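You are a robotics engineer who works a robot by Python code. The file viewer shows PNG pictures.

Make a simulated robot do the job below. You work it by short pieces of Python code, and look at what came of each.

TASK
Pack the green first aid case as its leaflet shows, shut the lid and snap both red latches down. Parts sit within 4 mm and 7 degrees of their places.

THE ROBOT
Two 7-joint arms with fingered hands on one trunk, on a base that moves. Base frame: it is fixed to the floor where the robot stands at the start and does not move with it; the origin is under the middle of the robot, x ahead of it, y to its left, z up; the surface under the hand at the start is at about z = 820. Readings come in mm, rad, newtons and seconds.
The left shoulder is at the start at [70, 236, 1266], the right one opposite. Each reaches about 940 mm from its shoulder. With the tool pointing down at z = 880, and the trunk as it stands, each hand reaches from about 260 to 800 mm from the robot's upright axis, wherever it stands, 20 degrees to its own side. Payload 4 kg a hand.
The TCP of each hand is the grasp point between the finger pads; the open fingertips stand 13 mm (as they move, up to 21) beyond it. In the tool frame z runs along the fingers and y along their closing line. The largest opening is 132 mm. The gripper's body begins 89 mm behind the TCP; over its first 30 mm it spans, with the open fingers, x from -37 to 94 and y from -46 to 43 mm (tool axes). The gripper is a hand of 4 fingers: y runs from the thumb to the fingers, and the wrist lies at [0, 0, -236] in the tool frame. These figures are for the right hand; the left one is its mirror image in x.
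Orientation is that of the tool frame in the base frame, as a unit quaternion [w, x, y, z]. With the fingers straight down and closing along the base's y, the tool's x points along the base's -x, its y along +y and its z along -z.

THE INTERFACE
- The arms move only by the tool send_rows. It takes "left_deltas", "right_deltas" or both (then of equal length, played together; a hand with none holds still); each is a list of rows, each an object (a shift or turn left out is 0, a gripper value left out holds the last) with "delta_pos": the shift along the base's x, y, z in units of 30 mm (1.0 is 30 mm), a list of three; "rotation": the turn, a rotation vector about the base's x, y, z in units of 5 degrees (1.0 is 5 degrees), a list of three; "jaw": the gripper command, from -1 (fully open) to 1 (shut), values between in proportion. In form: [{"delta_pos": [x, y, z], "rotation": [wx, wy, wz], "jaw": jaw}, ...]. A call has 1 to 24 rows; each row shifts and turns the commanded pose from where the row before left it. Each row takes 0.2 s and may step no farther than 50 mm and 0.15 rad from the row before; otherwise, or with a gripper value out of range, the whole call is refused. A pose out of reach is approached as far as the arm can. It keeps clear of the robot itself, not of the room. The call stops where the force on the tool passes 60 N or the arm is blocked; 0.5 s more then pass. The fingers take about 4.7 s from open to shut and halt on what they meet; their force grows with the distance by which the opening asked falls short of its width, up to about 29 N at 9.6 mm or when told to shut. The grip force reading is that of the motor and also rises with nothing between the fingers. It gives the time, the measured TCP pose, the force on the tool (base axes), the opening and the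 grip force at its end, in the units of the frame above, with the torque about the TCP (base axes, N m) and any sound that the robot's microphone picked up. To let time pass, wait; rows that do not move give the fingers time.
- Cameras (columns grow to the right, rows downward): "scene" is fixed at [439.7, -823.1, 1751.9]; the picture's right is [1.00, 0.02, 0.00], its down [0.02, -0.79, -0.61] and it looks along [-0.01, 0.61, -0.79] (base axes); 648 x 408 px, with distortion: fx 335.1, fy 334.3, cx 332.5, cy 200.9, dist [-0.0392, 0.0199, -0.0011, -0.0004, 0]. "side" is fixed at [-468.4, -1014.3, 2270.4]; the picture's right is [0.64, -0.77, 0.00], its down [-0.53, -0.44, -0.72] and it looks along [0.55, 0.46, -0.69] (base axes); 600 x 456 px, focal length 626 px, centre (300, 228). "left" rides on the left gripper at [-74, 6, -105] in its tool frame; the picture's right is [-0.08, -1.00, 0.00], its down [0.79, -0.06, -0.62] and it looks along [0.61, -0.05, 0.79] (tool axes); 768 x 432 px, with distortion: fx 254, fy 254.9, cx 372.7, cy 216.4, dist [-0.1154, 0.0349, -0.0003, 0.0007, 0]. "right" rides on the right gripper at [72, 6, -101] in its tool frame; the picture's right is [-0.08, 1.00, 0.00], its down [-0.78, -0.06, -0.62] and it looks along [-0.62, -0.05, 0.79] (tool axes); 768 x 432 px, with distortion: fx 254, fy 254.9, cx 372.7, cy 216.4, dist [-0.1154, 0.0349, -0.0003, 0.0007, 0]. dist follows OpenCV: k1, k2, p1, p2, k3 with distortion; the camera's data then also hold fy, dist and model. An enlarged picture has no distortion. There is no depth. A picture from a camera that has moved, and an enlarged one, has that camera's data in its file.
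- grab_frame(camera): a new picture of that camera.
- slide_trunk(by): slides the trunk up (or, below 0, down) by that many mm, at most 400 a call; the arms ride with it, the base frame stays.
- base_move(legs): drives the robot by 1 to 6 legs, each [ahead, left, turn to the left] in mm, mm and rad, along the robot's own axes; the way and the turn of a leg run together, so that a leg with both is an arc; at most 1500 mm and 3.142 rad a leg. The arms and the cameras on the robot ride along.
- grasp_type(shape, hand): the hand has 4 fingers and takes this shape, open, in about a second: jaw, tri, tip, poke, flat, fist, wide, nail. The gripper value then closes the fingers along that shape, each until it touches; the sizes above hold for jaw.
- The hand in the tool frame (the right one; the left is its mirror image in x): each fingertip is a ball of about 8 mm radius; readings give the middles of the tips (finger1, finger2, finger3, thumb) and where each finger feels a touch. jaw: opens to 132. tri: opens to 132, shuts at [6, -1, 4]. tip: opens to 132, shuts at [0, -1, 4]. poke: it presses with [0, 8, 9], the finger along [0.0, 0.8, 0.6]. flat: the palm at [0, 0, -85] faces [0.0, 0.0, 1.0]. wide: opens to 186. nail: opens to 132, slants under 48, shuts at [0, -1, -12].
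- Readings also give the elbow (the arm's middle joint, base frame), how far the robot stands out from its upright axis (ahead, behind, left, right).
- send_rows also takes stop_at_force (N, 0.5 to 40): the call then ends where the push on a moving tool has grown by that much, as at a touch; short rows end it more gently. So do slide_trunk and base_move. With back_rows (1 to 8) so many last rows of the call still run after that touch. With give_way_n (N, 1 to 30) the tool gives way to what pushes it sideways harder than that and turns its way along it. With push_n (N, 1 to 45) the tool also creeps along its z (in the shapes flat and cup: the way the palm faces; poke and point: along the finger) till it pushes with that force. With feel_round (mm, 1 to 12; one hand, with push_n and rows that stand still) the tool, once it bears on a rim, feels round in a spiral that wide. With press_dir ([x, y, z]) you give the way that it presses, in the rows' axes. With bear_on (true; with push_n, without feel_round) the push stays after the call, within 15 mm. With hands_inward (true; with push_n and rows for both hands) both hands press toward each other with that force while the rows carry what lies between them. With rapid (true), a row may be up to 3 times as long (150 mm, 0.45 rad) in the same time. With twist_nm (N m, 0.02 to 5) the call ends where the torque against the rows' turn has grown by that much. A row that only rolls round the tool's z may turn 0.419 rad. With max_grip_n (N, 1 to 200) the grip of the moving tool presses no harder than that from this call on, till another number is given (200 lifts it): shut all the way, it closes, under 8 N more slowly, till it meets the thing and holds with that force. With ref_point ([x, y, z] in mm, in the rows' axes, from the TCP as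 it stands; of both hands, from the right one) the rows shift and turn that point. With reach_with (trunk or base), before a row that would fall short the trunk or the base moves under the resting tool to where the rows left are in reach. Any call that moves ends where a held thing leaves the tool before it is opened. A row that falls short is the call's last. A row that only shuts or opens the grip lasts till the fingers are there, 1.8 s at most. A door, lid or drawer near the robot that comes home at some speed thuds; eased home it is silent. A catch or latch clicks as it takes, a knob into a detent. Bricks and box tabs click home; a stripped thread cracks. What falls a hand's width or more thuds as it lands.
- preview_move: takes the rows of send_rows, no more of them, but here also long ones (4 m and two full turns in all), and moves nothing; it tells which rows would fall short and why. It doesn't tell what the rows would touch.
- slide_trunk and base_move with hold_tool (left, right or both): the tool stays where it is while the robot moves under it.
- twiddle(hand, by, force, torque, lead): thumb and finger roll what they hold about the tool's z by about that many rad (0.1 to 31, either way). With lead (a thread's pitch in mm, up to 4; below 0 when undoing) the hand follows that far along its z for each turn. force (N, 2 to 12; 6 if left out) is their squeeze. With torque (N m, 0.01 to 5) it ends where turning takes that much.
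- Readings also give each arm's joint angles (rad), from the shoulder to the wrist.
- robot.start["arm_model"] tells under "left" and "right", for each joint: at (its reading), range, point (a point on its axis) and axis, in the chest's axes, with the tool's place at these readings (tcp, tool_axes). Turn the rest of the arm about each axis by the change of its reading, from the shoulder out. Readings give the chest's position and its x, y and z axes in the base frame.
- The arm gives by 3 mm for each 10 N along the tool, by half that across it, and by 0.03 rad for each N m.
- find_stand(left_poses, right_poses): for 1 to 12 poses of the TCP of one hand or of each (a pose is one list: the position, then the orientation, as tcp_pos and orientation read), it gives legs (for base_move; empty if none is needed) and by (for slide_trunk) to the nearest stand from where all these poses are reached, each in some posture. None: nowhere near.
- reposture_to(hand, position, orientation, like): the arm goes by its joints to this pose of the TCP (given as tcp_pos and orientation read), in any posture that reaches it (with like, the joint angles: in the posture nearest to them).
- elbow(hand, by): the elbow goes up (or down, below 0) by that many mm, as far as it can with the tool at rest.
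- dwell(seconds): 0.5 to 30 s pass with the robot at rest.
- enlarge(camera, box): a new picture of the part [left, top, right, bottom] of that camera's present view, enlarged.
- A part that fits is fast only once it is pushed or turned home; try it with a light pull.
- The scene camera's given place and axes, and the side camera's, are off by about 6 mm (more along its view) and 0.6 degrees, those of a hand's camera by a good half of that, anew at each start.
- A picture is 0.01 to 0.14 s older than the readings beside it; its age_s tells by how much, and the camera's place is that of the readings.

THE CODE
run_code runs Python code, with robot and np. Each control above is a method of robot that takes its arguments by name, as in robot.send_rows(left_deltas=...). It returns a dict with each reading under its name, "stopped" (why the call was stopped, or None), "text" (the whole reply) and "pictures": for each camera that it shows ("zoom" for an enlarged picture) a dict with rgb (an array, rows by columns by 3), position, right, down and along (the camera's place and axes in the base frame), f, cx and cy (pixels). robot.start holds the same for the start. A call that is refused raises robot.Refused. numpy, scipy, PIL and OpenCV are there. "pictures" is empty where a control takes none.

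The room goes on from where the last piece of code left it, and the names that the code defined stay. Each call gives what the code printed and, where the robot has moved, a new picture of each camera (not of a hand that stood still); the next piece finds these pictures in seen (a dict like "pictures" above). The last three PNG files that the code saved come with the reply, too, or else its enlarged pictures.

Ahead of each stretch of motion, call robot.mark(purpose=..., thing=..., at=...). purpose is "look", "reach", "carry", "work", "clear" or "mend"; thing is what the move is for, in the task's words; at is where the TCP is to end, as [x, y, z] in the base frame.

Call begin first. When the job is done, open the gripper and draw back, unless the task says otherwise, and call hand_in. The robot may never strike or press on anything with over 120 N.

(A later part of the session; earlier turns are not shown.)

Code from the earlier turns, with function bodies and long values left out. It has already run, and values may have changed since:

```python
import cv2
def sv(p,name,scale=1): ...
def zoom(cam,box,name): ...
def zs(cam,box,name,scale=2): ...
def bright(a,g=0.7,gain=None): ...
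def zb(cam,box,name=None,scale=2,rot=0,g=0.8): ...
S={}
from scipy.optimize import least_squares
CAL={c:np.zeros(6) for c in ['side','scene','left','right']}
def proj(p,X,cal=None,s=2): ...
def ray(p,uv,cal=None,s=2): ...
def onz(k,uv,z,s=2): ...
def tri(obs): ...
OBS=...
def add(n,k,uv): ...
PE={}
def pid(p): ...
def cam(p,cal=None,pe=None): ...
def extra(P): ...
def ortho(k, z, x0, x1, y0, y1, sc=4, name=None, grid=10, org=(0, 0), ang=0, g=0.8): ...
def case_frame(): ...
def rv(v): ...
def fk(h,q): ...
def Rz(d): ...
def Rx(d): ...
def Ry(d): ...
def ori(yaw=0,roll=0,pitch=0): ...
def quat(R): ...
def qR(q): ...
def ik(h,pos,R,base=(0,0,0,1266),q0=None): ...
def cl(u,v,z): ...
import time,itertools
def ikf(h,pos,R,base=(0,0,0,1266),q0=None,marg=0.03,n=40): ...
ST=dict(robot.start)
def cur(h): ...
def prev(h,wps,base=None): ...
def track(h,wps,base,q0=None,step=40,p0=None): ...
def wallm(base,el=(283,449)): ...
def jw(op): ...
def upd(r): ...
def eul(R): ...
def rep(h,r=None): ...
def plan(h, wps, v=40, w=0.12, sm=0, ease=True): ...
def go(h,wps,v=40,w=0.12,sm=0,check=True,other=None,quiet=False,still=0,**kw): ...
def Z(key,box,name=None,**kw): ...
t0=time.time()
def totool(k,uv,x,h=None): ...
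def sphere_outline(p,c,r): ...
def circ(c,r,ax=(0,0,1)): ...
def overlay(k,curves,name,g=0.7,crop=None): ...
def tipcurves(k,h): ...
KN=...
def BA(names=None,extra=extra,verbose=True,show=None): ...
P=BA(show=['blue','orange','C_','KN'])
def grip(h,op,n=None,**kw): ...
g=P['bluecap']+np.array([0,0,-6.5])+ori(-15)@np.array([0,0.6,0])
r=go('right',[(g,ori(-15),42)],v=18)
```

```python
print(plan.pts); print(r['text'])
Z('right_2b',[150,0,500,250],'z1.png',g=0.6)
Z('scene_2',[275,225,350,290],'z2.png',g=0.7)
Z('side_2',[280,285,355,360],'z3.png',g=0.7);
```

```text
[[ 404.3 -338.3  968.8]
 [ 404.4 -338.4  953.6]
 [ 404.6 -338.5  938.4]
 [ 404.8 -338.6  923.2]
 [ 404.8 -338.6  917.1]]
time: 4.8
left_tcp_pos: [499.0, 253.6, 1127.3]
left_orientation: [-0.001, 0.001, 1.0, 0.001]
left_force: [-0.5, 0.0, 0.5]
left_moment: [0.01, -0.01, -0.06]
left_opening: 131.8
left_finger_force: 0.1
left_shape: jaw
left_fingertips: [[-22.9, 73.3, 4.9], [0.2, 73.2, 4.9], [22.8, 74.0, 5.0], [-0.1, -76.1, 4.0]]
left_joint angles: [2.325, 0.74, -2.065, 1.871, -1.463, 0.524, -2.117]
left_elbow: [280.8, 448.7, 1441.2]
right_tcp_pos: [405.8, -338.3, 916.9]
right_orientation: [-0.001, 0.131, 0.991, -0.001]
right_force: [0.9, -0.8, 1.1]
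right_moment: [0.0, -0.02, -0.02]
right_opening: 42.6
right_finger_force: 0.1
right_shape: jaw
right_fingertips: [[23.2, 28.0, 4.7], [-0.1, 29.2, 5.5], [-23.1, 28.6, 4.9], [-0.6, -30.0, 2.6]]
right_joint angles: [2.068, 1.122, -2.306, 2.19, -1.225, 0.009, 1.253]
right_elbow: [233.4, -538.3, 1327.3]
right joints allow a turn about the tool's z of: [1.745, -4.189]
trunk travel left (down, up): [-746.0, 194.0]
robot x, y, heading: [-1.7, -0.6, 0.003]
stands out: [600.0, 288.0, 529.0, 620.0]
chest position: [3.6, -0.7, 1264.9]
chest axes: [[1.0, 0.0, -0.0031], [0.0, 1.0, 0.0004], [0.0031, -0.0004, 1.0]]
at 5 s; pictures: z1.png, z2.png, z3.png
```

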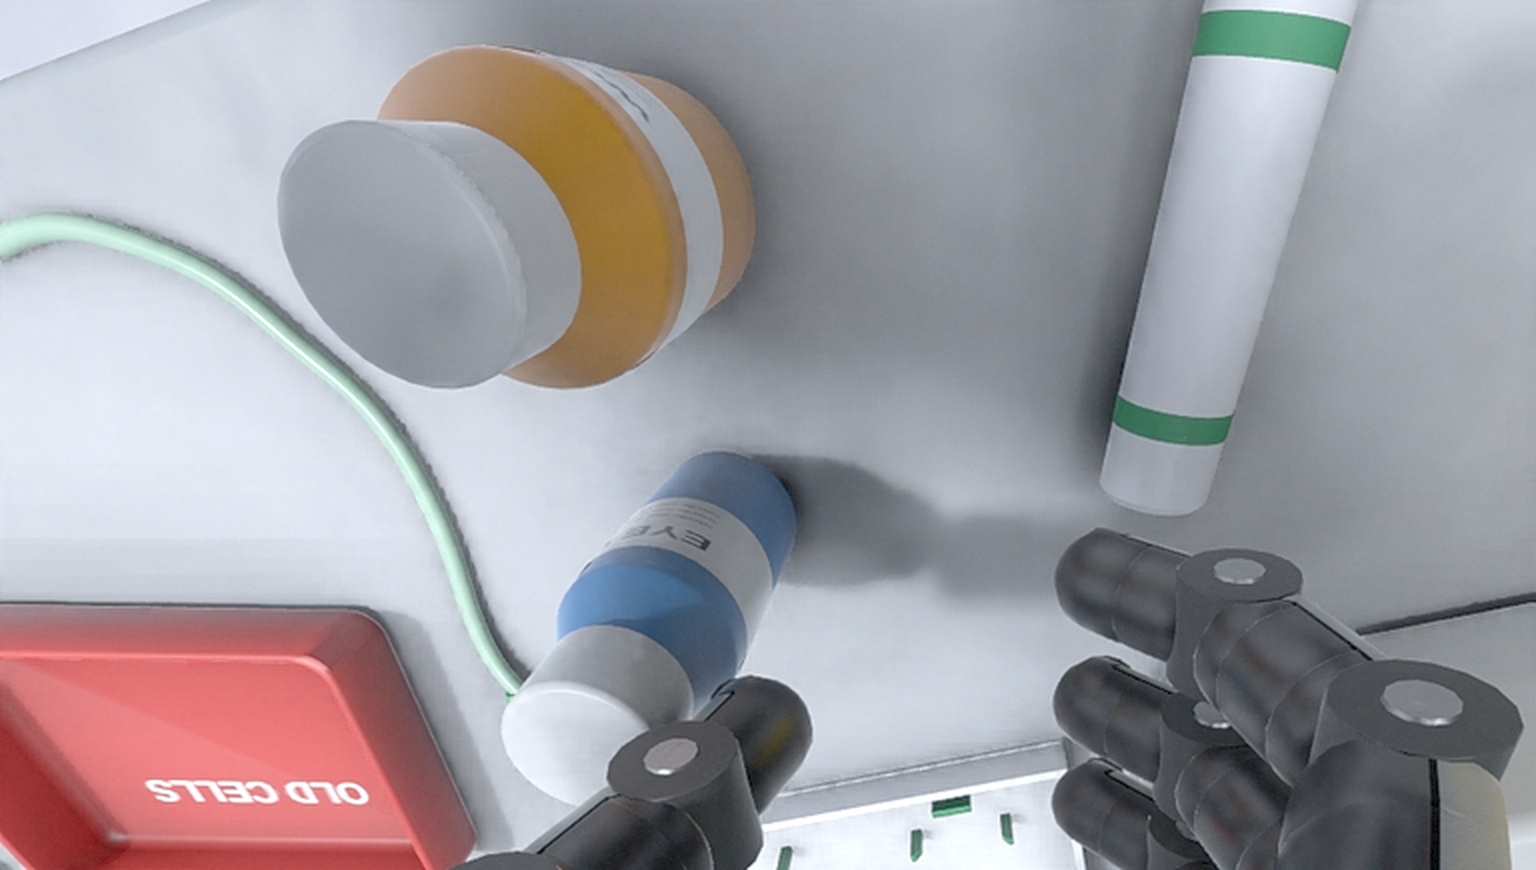

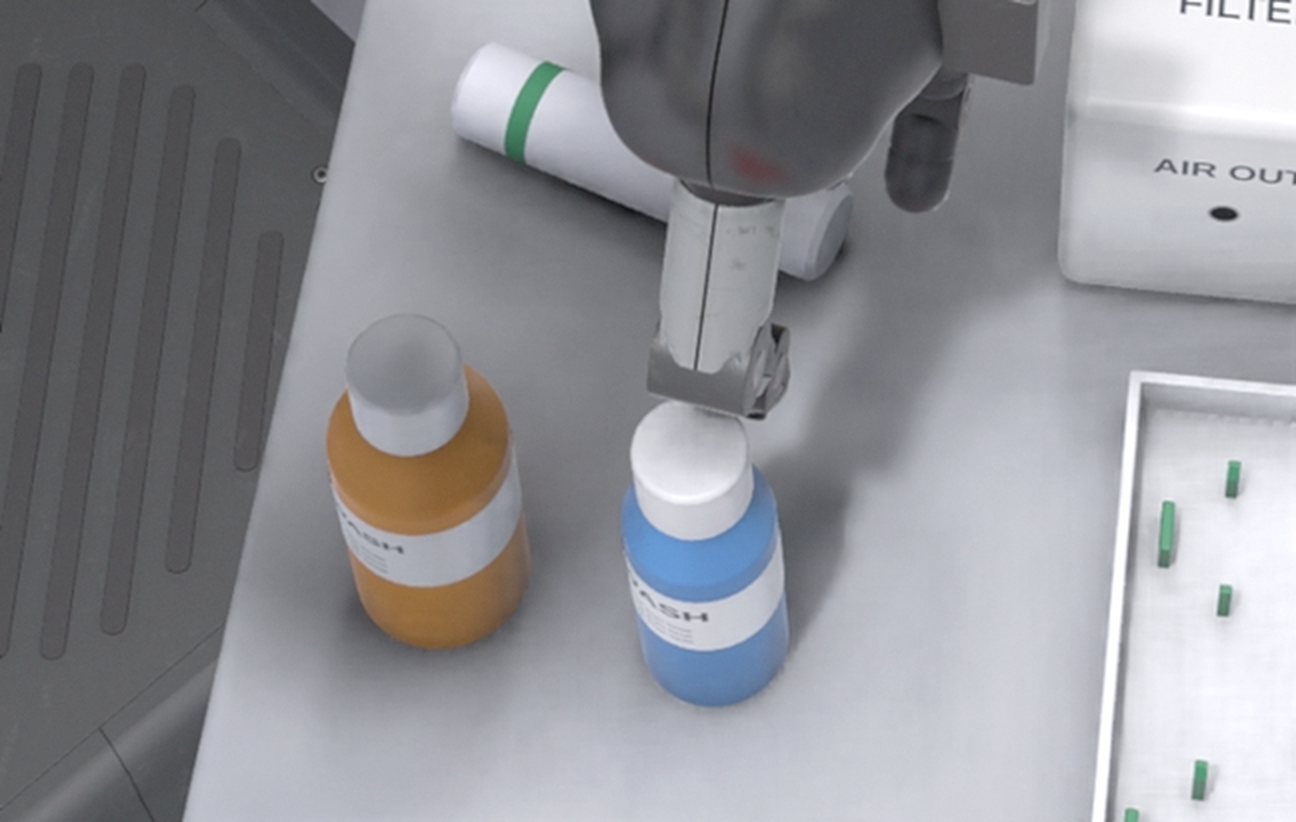

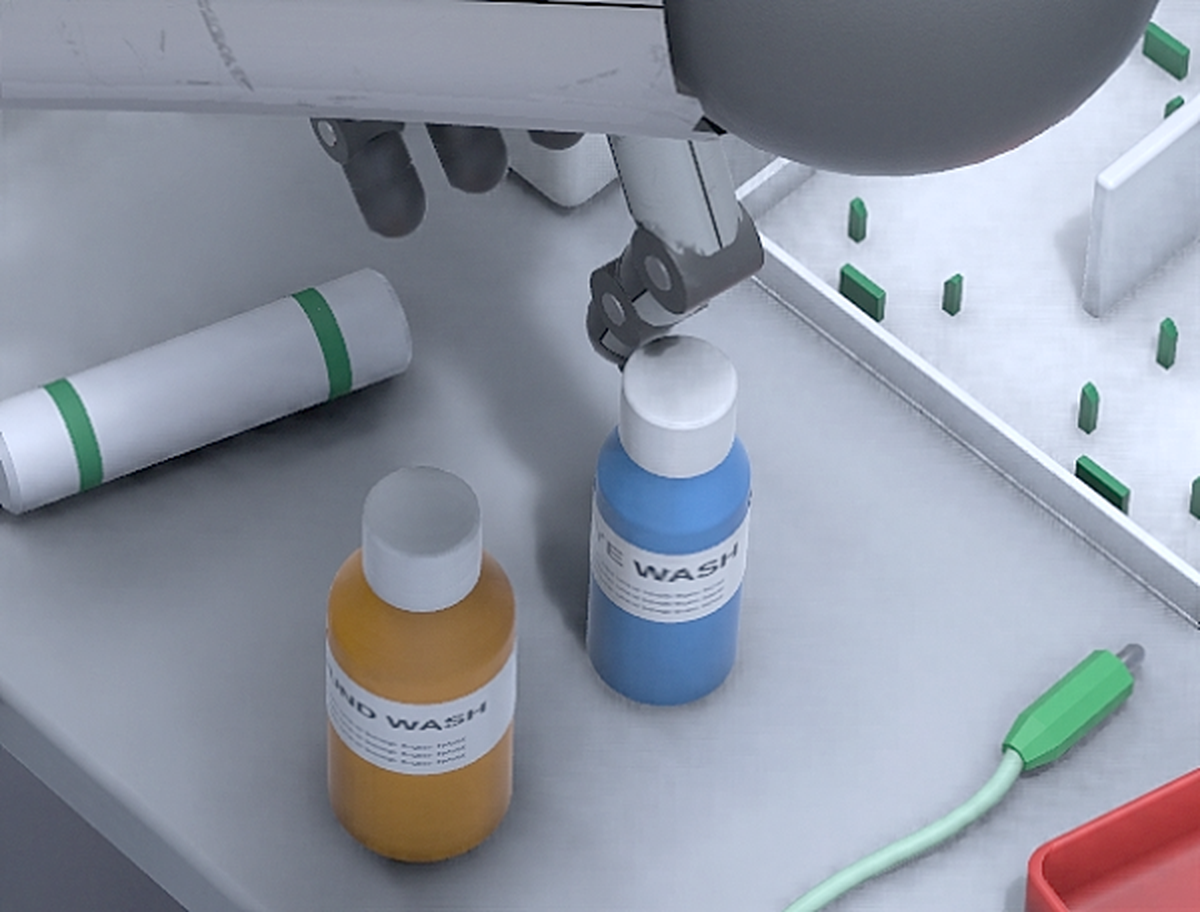

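```python
c=tri({'side_2':(680,383),'scene_2':(689,451)});print(c)
print(onz('right_2b',(402,254),923.2),P['orangecap'])
def bottle(c,foot,r=17.5): 
    ax=c-foot;ax/=np.linalg.norm(ax)
    return [circ(c,13,ax),circ(c-ax*22,13,ax),circ(foot,r,ax),circ(foot+ax*66,r,ax)]
f=np.array([c[0],c[1],821.6])
a=overlay('side_2',bottle(c,f),None,crop=(500,280,850,760));b=overlay('scene_2',bottle(c,f),None,crop=(550,280,900,760));d=overlay('right_2b',bottle(c,f),None,crop=(450,380,900,860))
sv(np.hstack([a,b,d]),'z1.png',1.3)
t,R=cur('right');print(R.T@(c-t))
```

```text
[ 384.3 -390.   923.6]
[ 319.9 -369.1  923.2] [ 320.2 -369.1  923.1]
[  7.4 -55.5  -6.6]
at 5 s; pictures: z1.png
```

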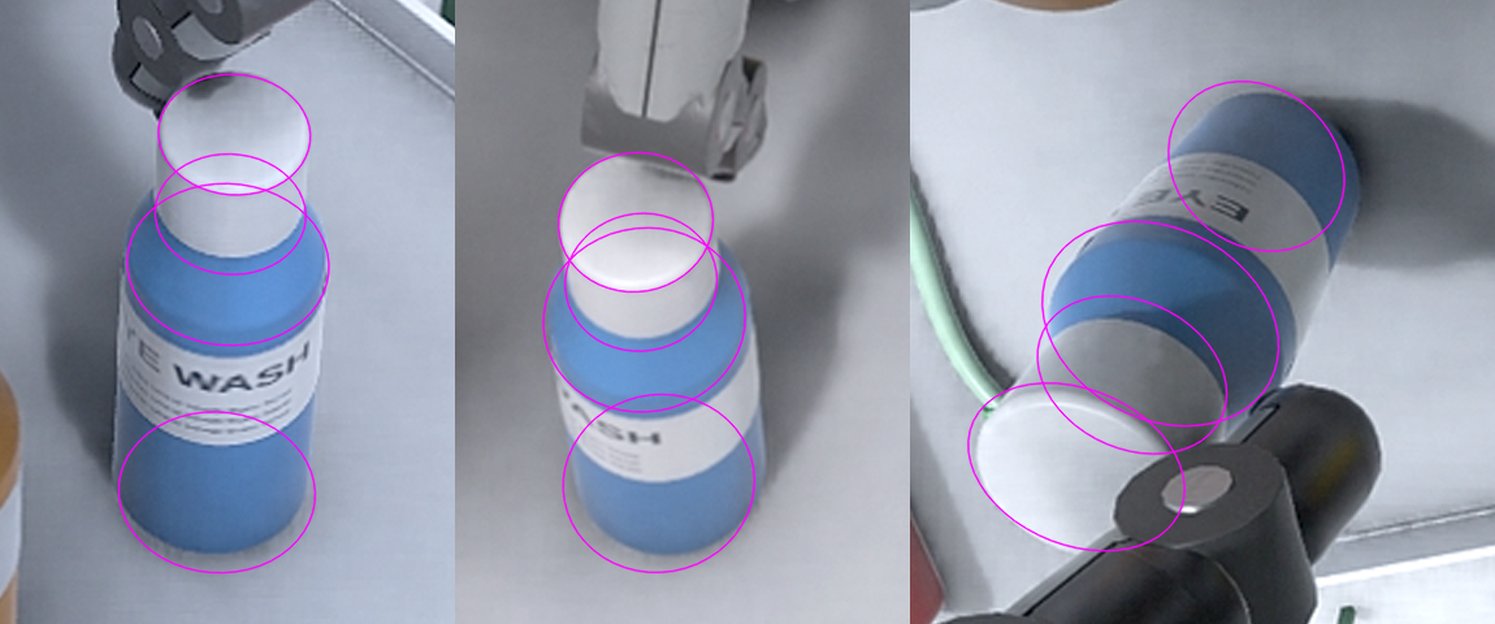

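```python
robot.mark(purpose='mend',thing='blue eye wash bottle',at=[386,-385,917])
t,R=cur('right')
r=go('right',[(t+[0,0,36],None),([386,-385,956],ori(-15),52)],v=11,sm=4)
Z('right_3',[270,100,500,250],'z1.png',g=0.6);
Z('side_3',[280,285,355,360],'z2.png',g=0.7);
```

```text
9 rows
right t 7.0 stop None [ 386.9 -386.6  954.2] yaw/roll/pitch [-15.06, 0.0, 0.0] F [-0.2, -0.4, -0.1] M [0.0, -0.01, 0.01] open 51.5 grip 0.2
   tips [[22.7, 34.0, 5.6], [-0.3, 33.4, 4.3], [-22.7, 33.7, 5.2], [0.1, -34.6, 3.4]] q [2.199, 1.318, -2.271, 2.215, -1.412, 0.061, 1.112]
at 7 s; pictures: scene, right, side, z1.png, z2.png
```

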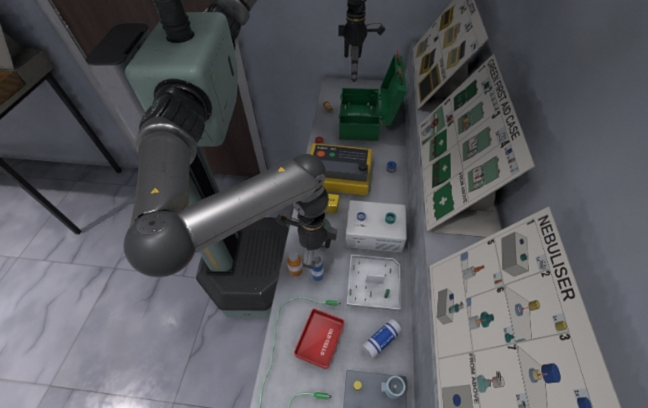

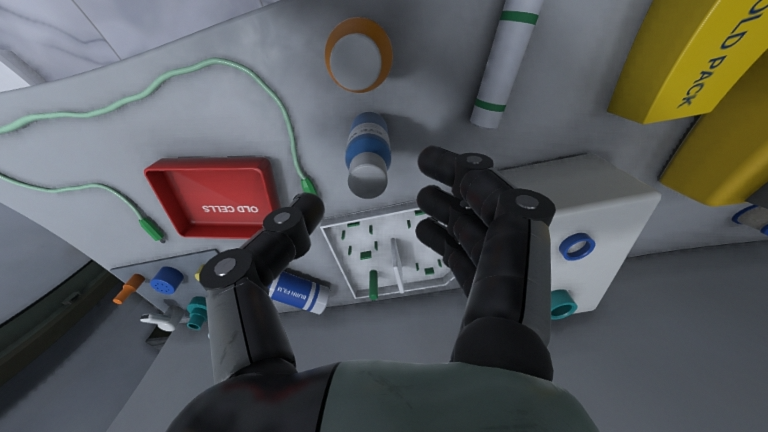

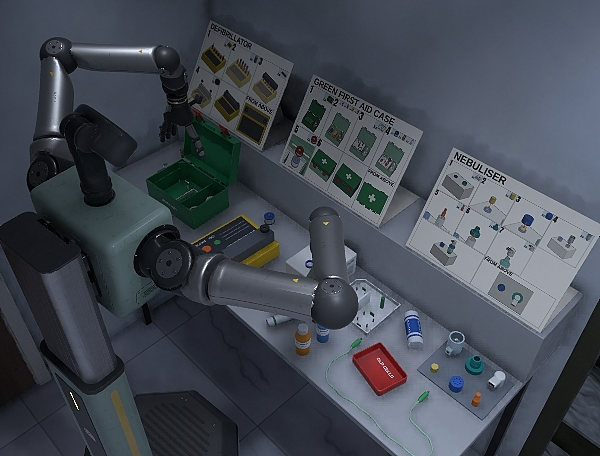

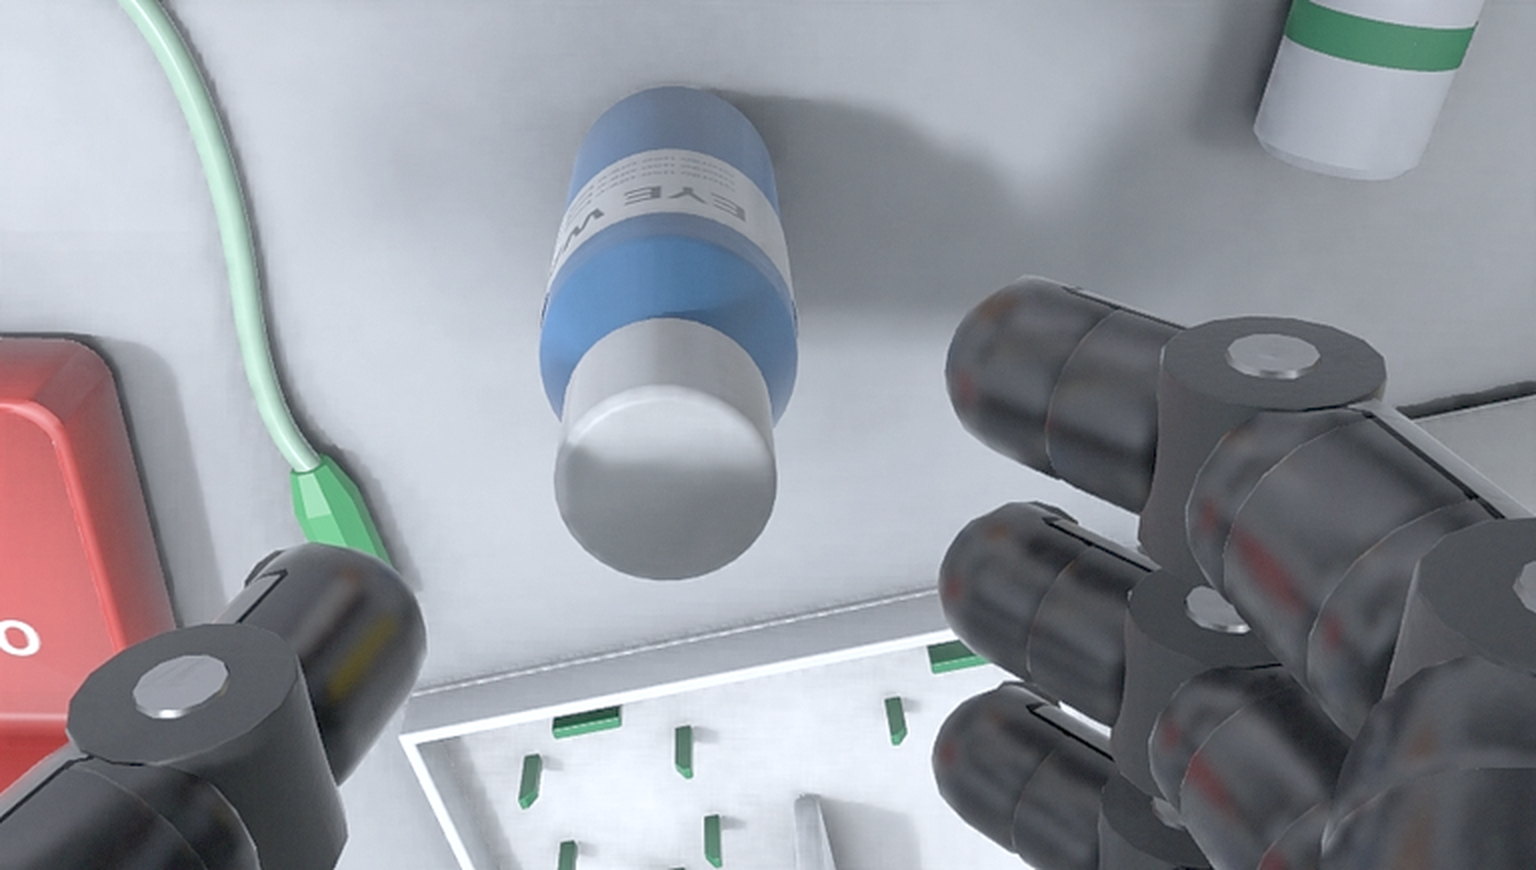

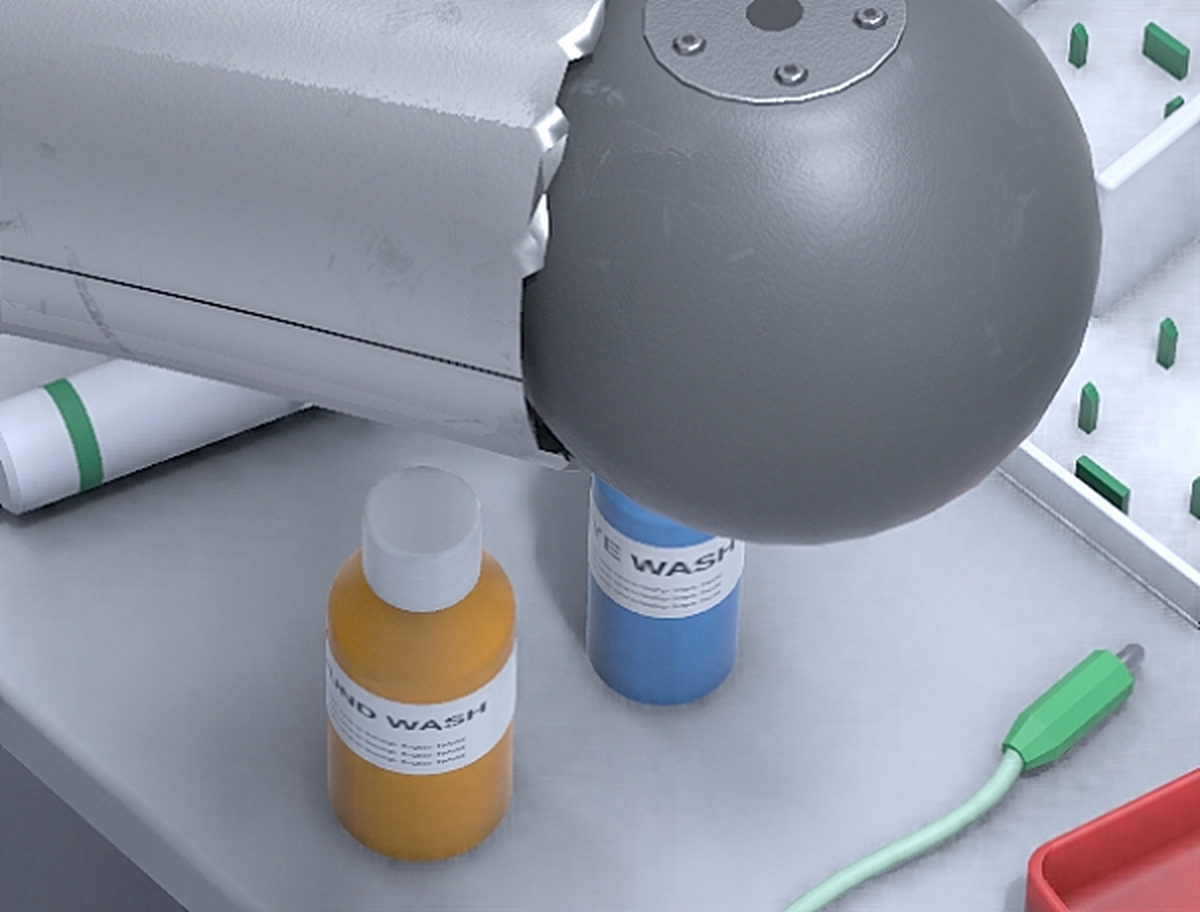

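```python
c=onz('right_3',(666,486),923.3);print(c)
robot.mark(purpose='reach',thing='blue eye wash bottle',at=[float(c[0]),float(c[1]),918.5])
g=np.array([c[0],c[1],918.0])+ori(-15)@np.array([0,0.6,0])
r=go('right',[(g,ori(-15),44)],v=14)
Z('right_4',[270,130,500,280],'z1.png',g=0.6);
```

```text
[ 387.6 -388.6  923.3]
4 rows
right t 8.3 stop None [ 387.7 -387.1  919.5] yaw/roll/pitch [-15.06, 0.0, 0.0] F [-0.8, 0.7, -0.5] M [0.01, -0.02, -0.04] open 44.2 grip 0.1
   tips [[23.0, 29.5, 5.0], [0.3, 29.5, 4.3], [-22.5, 30.1, 5.0], [0.6, -30.9, 2.7]] q [2.101, 1.304, -2.297, 2.182, -1.323, -0.012, 1.089]
at 8 s; pictures: scene, right, side, z1.png
```

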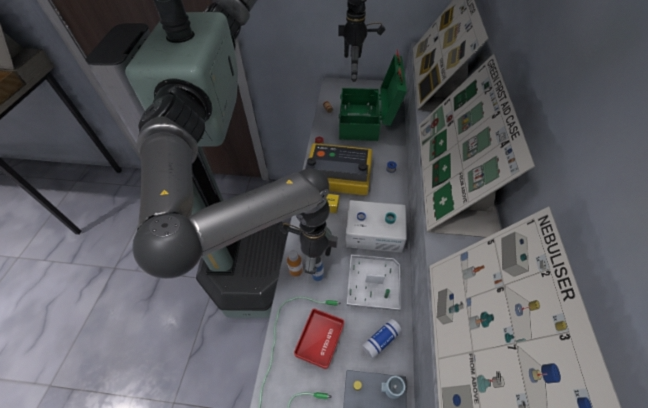

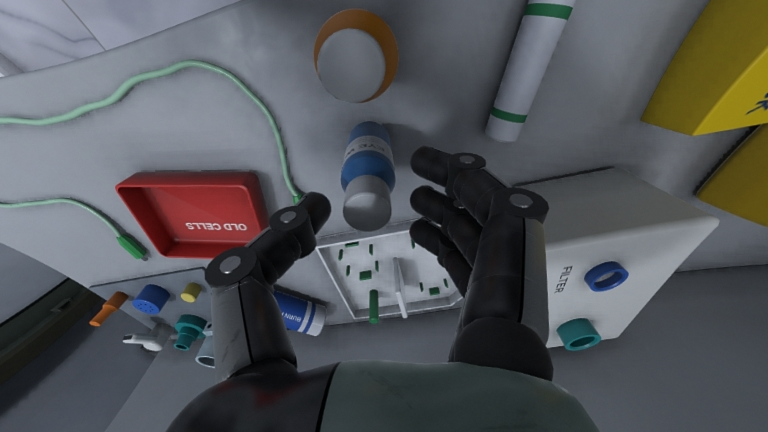

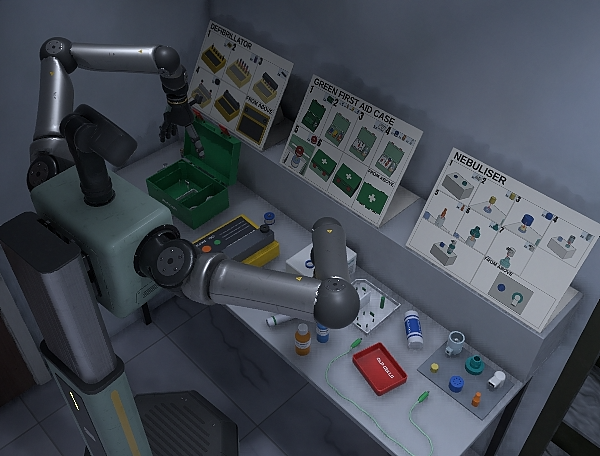

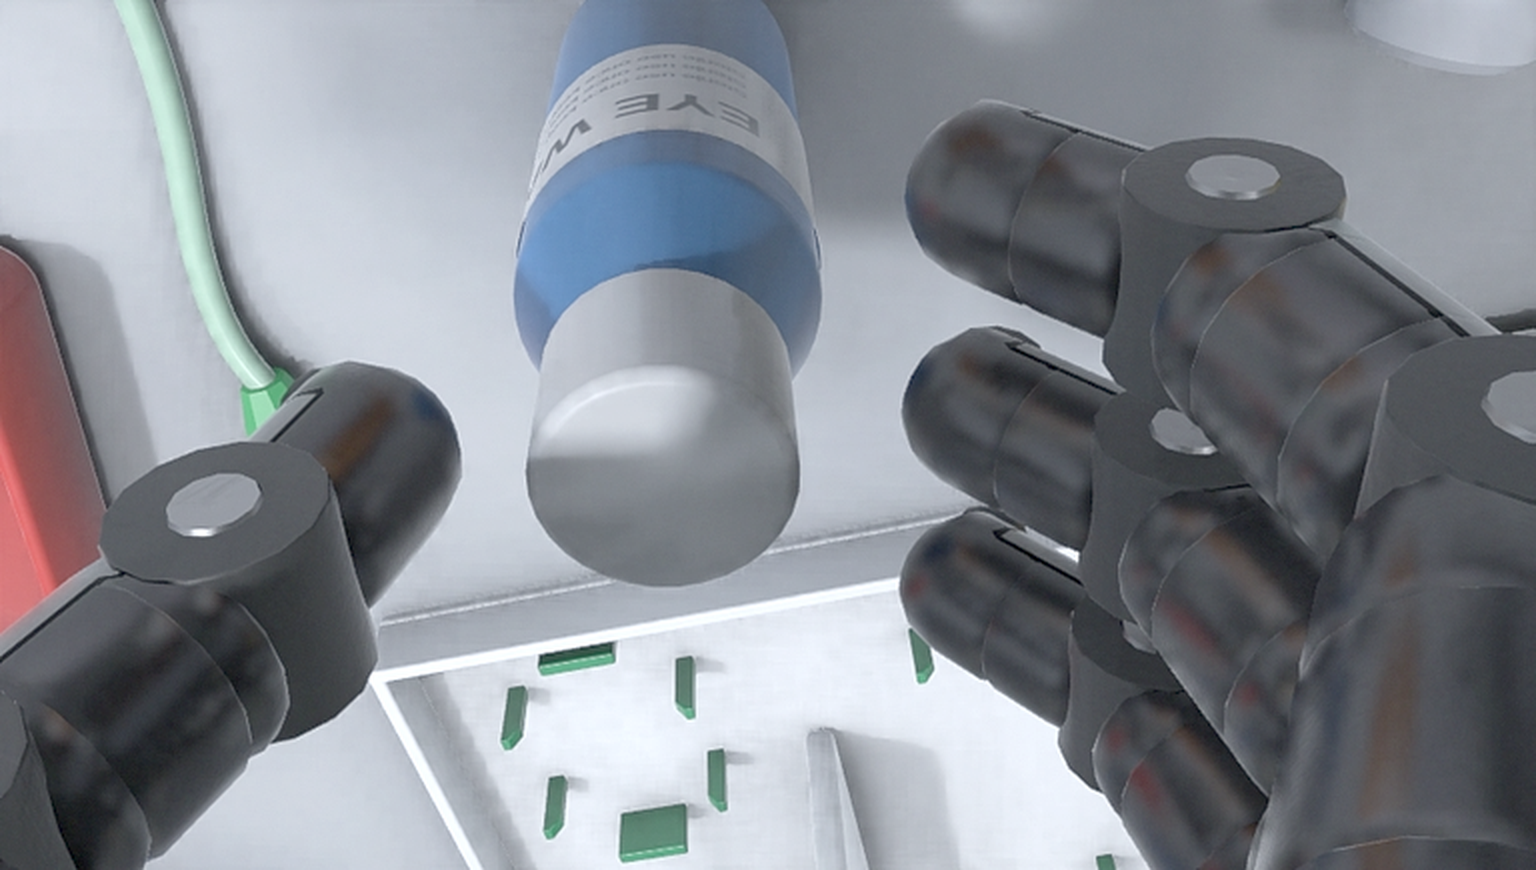

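```python
print(onz('right_4',(663,481),923.3))
r=grip('right',15,max_grip_n=15)
Z('right_5',[270,100,500,250],'z1.png',g=0.6);
print(r['text'])
```

```text
[ 387.4 -387.9  923.3]
right t 10.2 stop None [ 387.8 -387.4  919.7] yaw/roll/pitch [-15.06, 0.0, 0.0] F [0.0, -0.1, 0.6] M [0.01, -0.04, 0.01] open 19.5 grip 15.0
   tips [[22.7, 11.2, 2.6], [-0.4, 22.5, 6.1], [-22.7, 11.4, 2.9], [0.2, -16.1, 2.5]] q [2.101, 1.306, -2.297, 2.18, -1.323, -0.012, 1.086]
   > left_mean force: [0.01, 0.02, -0.04]
   > right_mean force: [-0.05, -0.21, 0.12]
   > right_touch: [-, [-0.3, 17.1, 4.9], -, [0.2, -9.0, 2.9]]
time: 10.2
left_tcp_pos: [499.0, 253.5, 1127.3]
left_orientation: [-0.001, 0.001, 1.0, 0.001]
left_force: [0.1, -0.3, -0.1]
left_mean force: [0.01, 0.02, -0.04]
left_moment: [0.0, 0.0, -0.01]
left_opening: 131.8
left_finger_force: 0.1
left_shape: jaw
left_fingertips: [[-22.9, 73.3, 4.9], [0.2, 73.2, 4.9], [22.8, 74.0, 5.0], [-0.1, -76.1, 4.0]]
left_joint angles: [2.323, 0.738, -2.065, 1.871, -1.463, 0.524, -2.119]
left_elbow: [280.8, 448.7, 1441.2]
right_tcp_pos: [387.8, -387.4, 919.7]
right_orientation: [0.0, 0.131, 0.991, 0.0]
right_force: [0.0, -0.1, 0.6]
right_mean force: [-0.05, -0.21, 0.12]
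right_moment: [0.01, -0.04, 0.01]
right_opening: 19.5
right_finger_force: 15.0
right_shape: jaw
right_fingertips: [[22.7, 11.2, 2.6], [-0.4, 22.5, 6.1], [-22.7, 11.4, 2.9], [0.2, -16.1, 2.5]]
right_touch: [-, [-0.3, 17.1, 4.9], -, [0.2, -9.0, 2.9]]
right_joint angles: [2.101, 1.306, -2.297, 2.18, -1.323, -0.012, 1.086]
right_elbow: [179.0, -566.4, 1306.0]
right joints allow a turn about the tool's z of: [1.92, -4.014]
trunk travel left (down, up): [-746.0, 194.0]
robot x, y, heading: [-1.7, -0.6, 0.003]
stands out: [600.0, 288.0, 529.0, 643.0]
chest position: [3.4, -0.8, 1264.9]
chest axes: [[1.0, 0.0, -0.0029], [0.0, 1.0, 0.0005], [0.0029, -0.0005, 1.0]]
at 10 s; pictures: scene, right, side, z1.png
```

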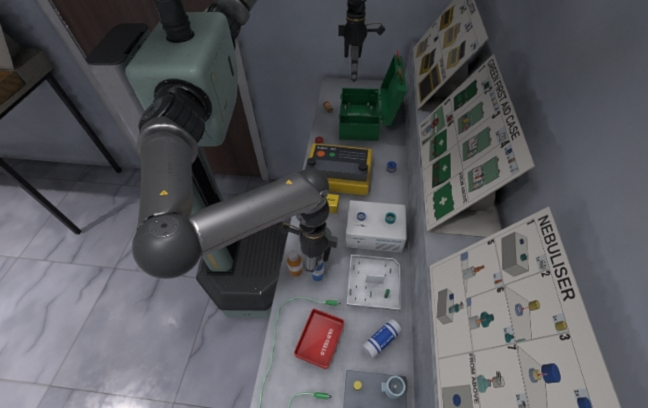

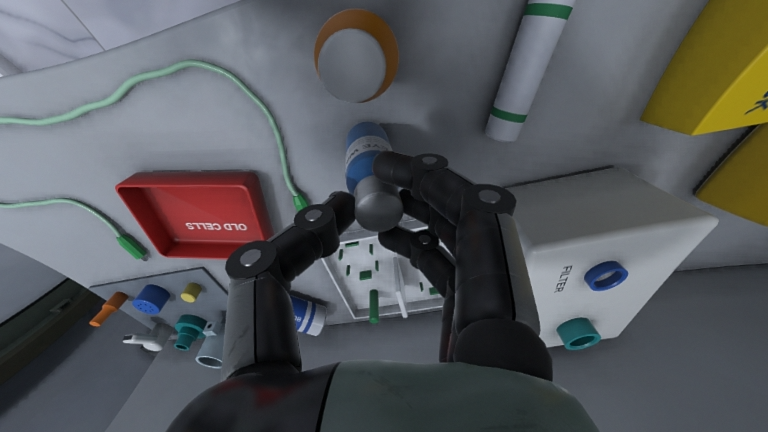

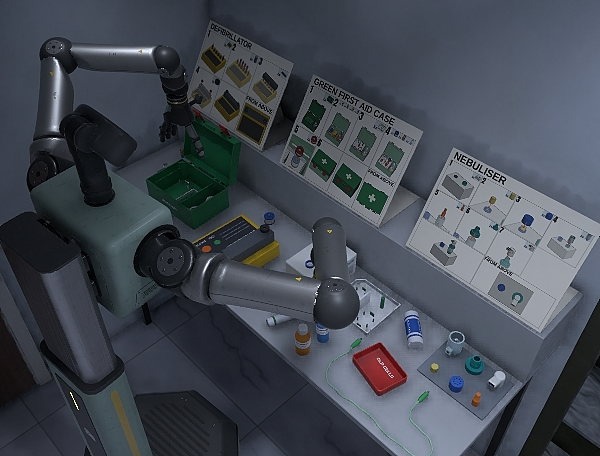

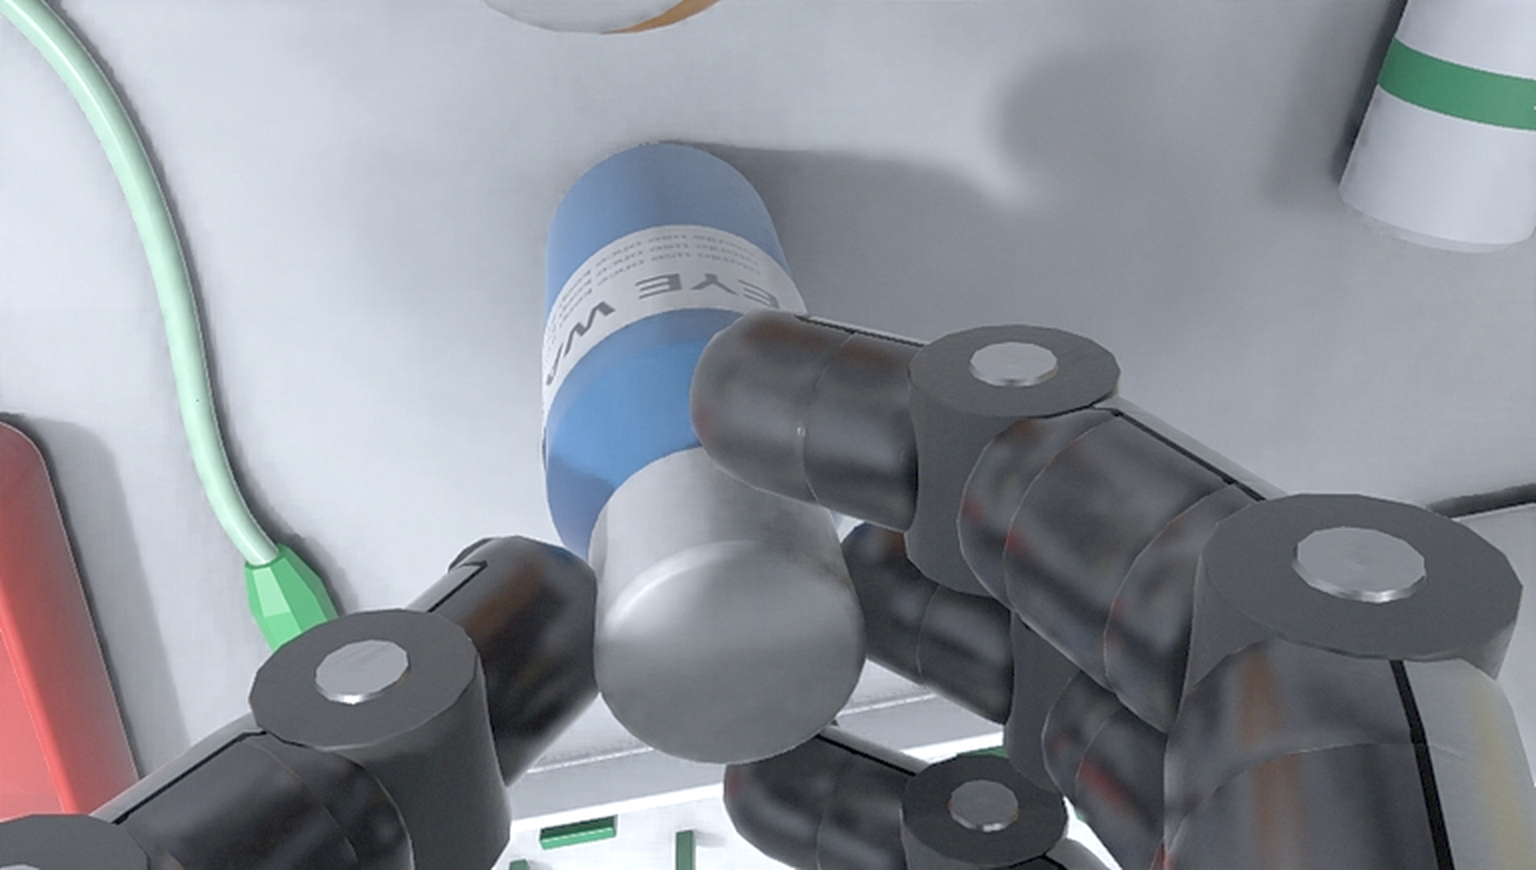

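```python
CC,CA=case_frame();print(CC,np.degrees(CA))
robot.mark(purpose='carry',thing='blue eye wash bottle',at=cl(38,-83,922).tolist())
r=upd(robot.slide_trunk(by=164));rep('right');print(ST['chest position'],ST['left_elbow'],ST['stands out'])
Z('right_6',[270,100,500,250],'z1.png',g=0.6);
```

```text
[537.6 327.1 906. ] -2.7738153391042353
right t 12.8 stop None [ 389.  -386.5 1081.7] yaw/roll/pitch [-15.06, 0.0, 0.0] F [-0.2, -0.3, -1.4] M [0.03, -0.02, -0.03] open 16.8 grip 5.2
   tips [[22.1, 11.6, 4.2], [-0.1, 20.1, 6.2], [-22.2, 11.8, 4.1], [0.9, -17.3, 4.3]] q [2.124, 1.297, -2.33, 2.182, -1.307, -0.012, 1.089]
   > right_touch: [-, [-0.5, 15.8, 6.0], -, [0.3, -11.1, 4.5]]
[4.8, -0.7, 1429.5] [279.3, 446.0, 1608.1] [600.0, 288.0, 529.0, 643.0]
at 13 s; pictures: scene, right, left, side, z1.png
```

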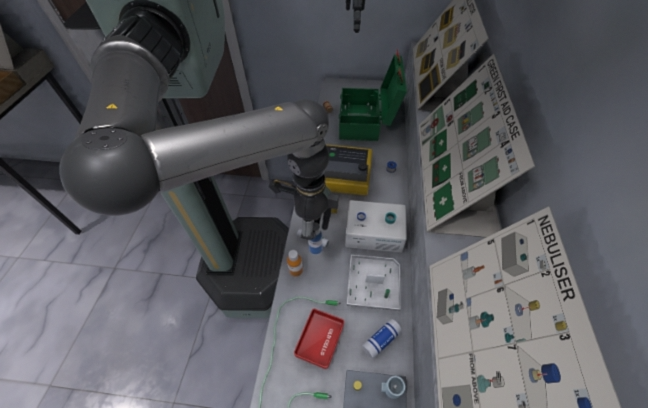

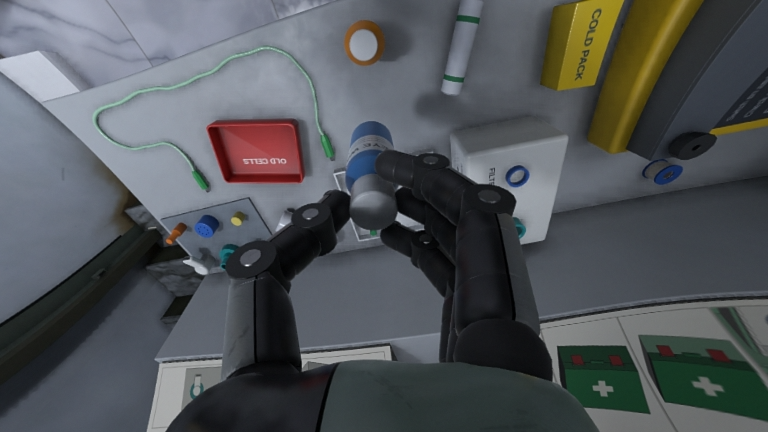

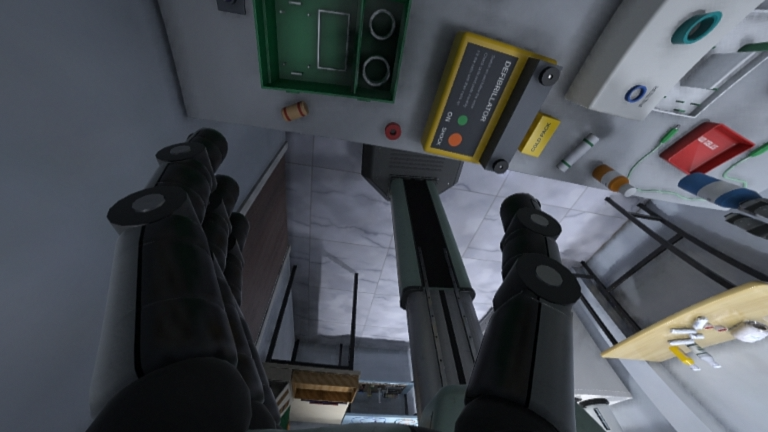

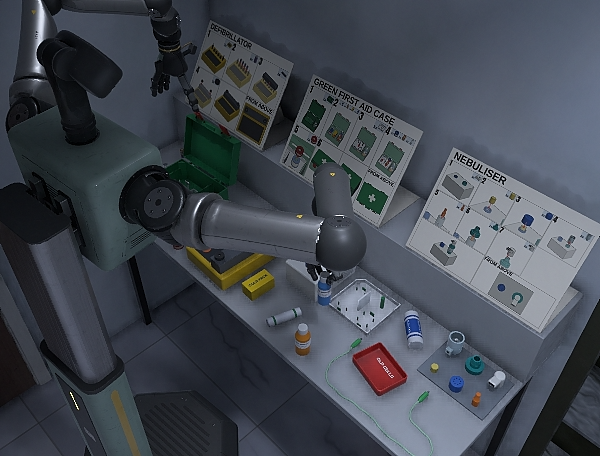

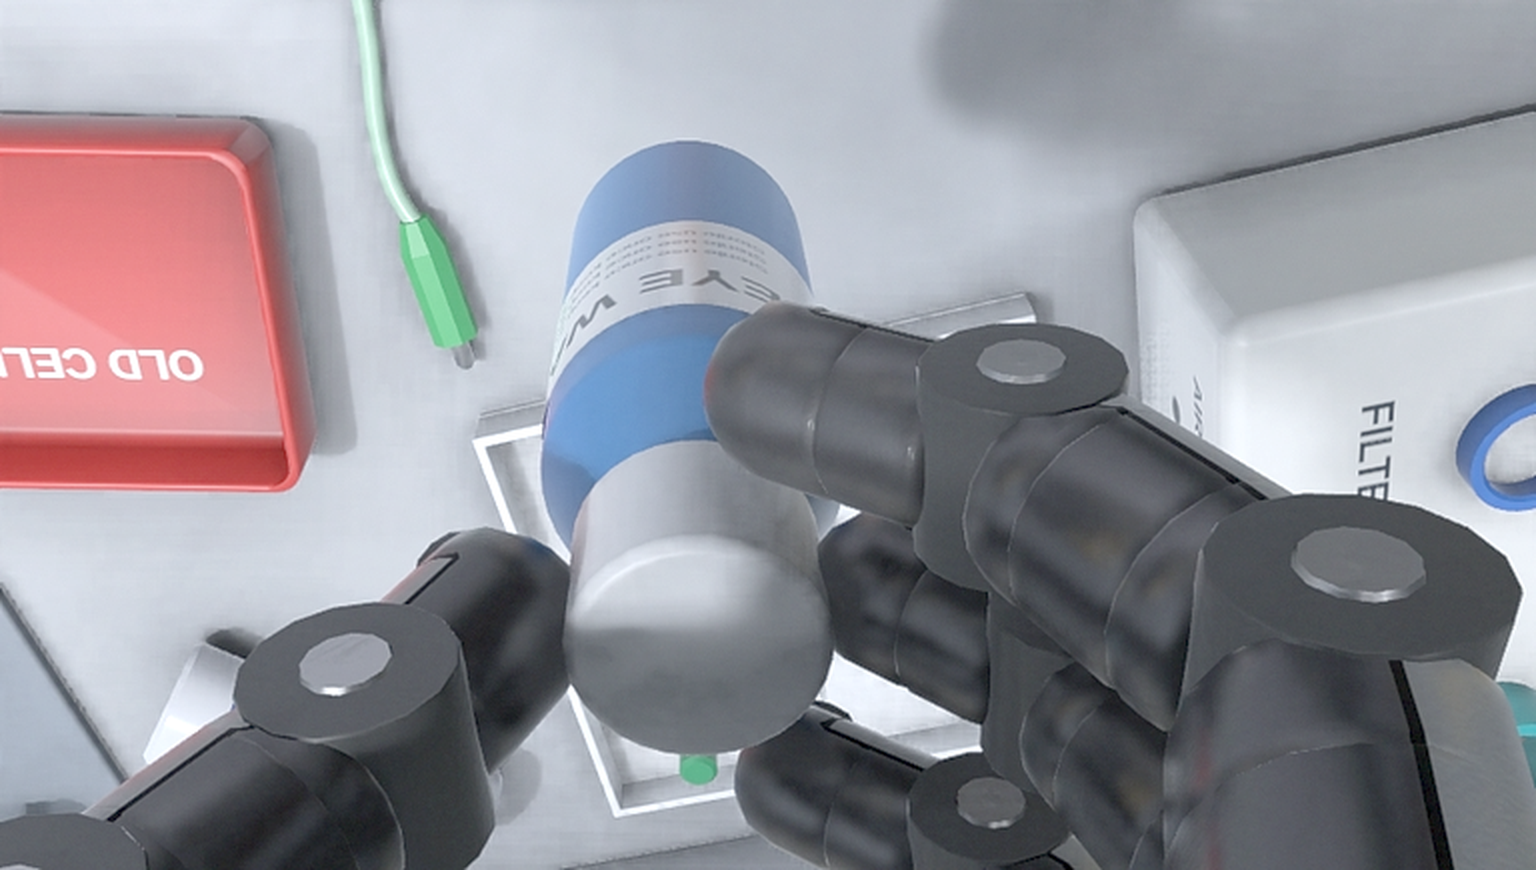

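```python
Z('left_case2',[215,0,465,145],'z1.png')
Z('right_6b',[330,0,720,220],'z2.png')
r=grip('right',0,max_grip_n=12)
r=upd(robot.base_move(legs=[[63,42,0.506]]));rep('right');print(ST['robot x, y, heading'],ST['chest position'],ST['left_elbow'],ST['left_tcp_pos'],ST['stands out'])
```

```text
right t 13.5 stop None [ 388.8 -386.6 1082.1] yaw/roll/pitch [-15.06, 0.0, 0.0] F [-0.4, 0.4, -1.3] M [0.01, 0.0, -0.02] open 16.0 grip 12.3
   tips [[23.5, 10.8, 3.1], [-0.4, 21.5, 6.1], [-22.8, 9.9, 2.9], [-0.7, -17.2, 3.4]] q [2.126, 1.299, -2.33, 2.182, -1.307, -0.012, 1.089]
   > left_mean force: [0.12, 0.31, 0.44]
   > right_mean force: [-0.24, -0.42, -1.21]
   > right_touch: [-, [-0.4, 16.0, 6.2], -, [1.1, -10.4, 4.1]]
right t 15.8 stop None [ 578.2  -92.9 1082.5] yaw/roll/pitch [14.01, -0.23, 0.03] F [0.2, 0.5, -0.2] M [0.03, -0.05, 0.03] open 15.2 grip 12.8
   tips [[23.0, 9.5, 3.5], [-0.4, 21.5, 6.1], [-22.7, 9.1, 3.0], [-0.7, -17.2, 3.4]] q [2.126, 1.299, -2.33, 2.182, -1.309, -0.01, 1.089]
   > right_touch: [-, [-0.1, 16.3, 5.9], -, [-0.5, -10.3, 4.8]]
[47.0, 54.7, 0.508] [55.0, 57.5, 1429.1] [78.5, 583.2, 1605.8] [365.6, 521.3, 1289.5] [601.0, 288.0, 529.0, 643.0]
at 16 s; pictures: scene, right, left, side, z1.png, z2.png
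```

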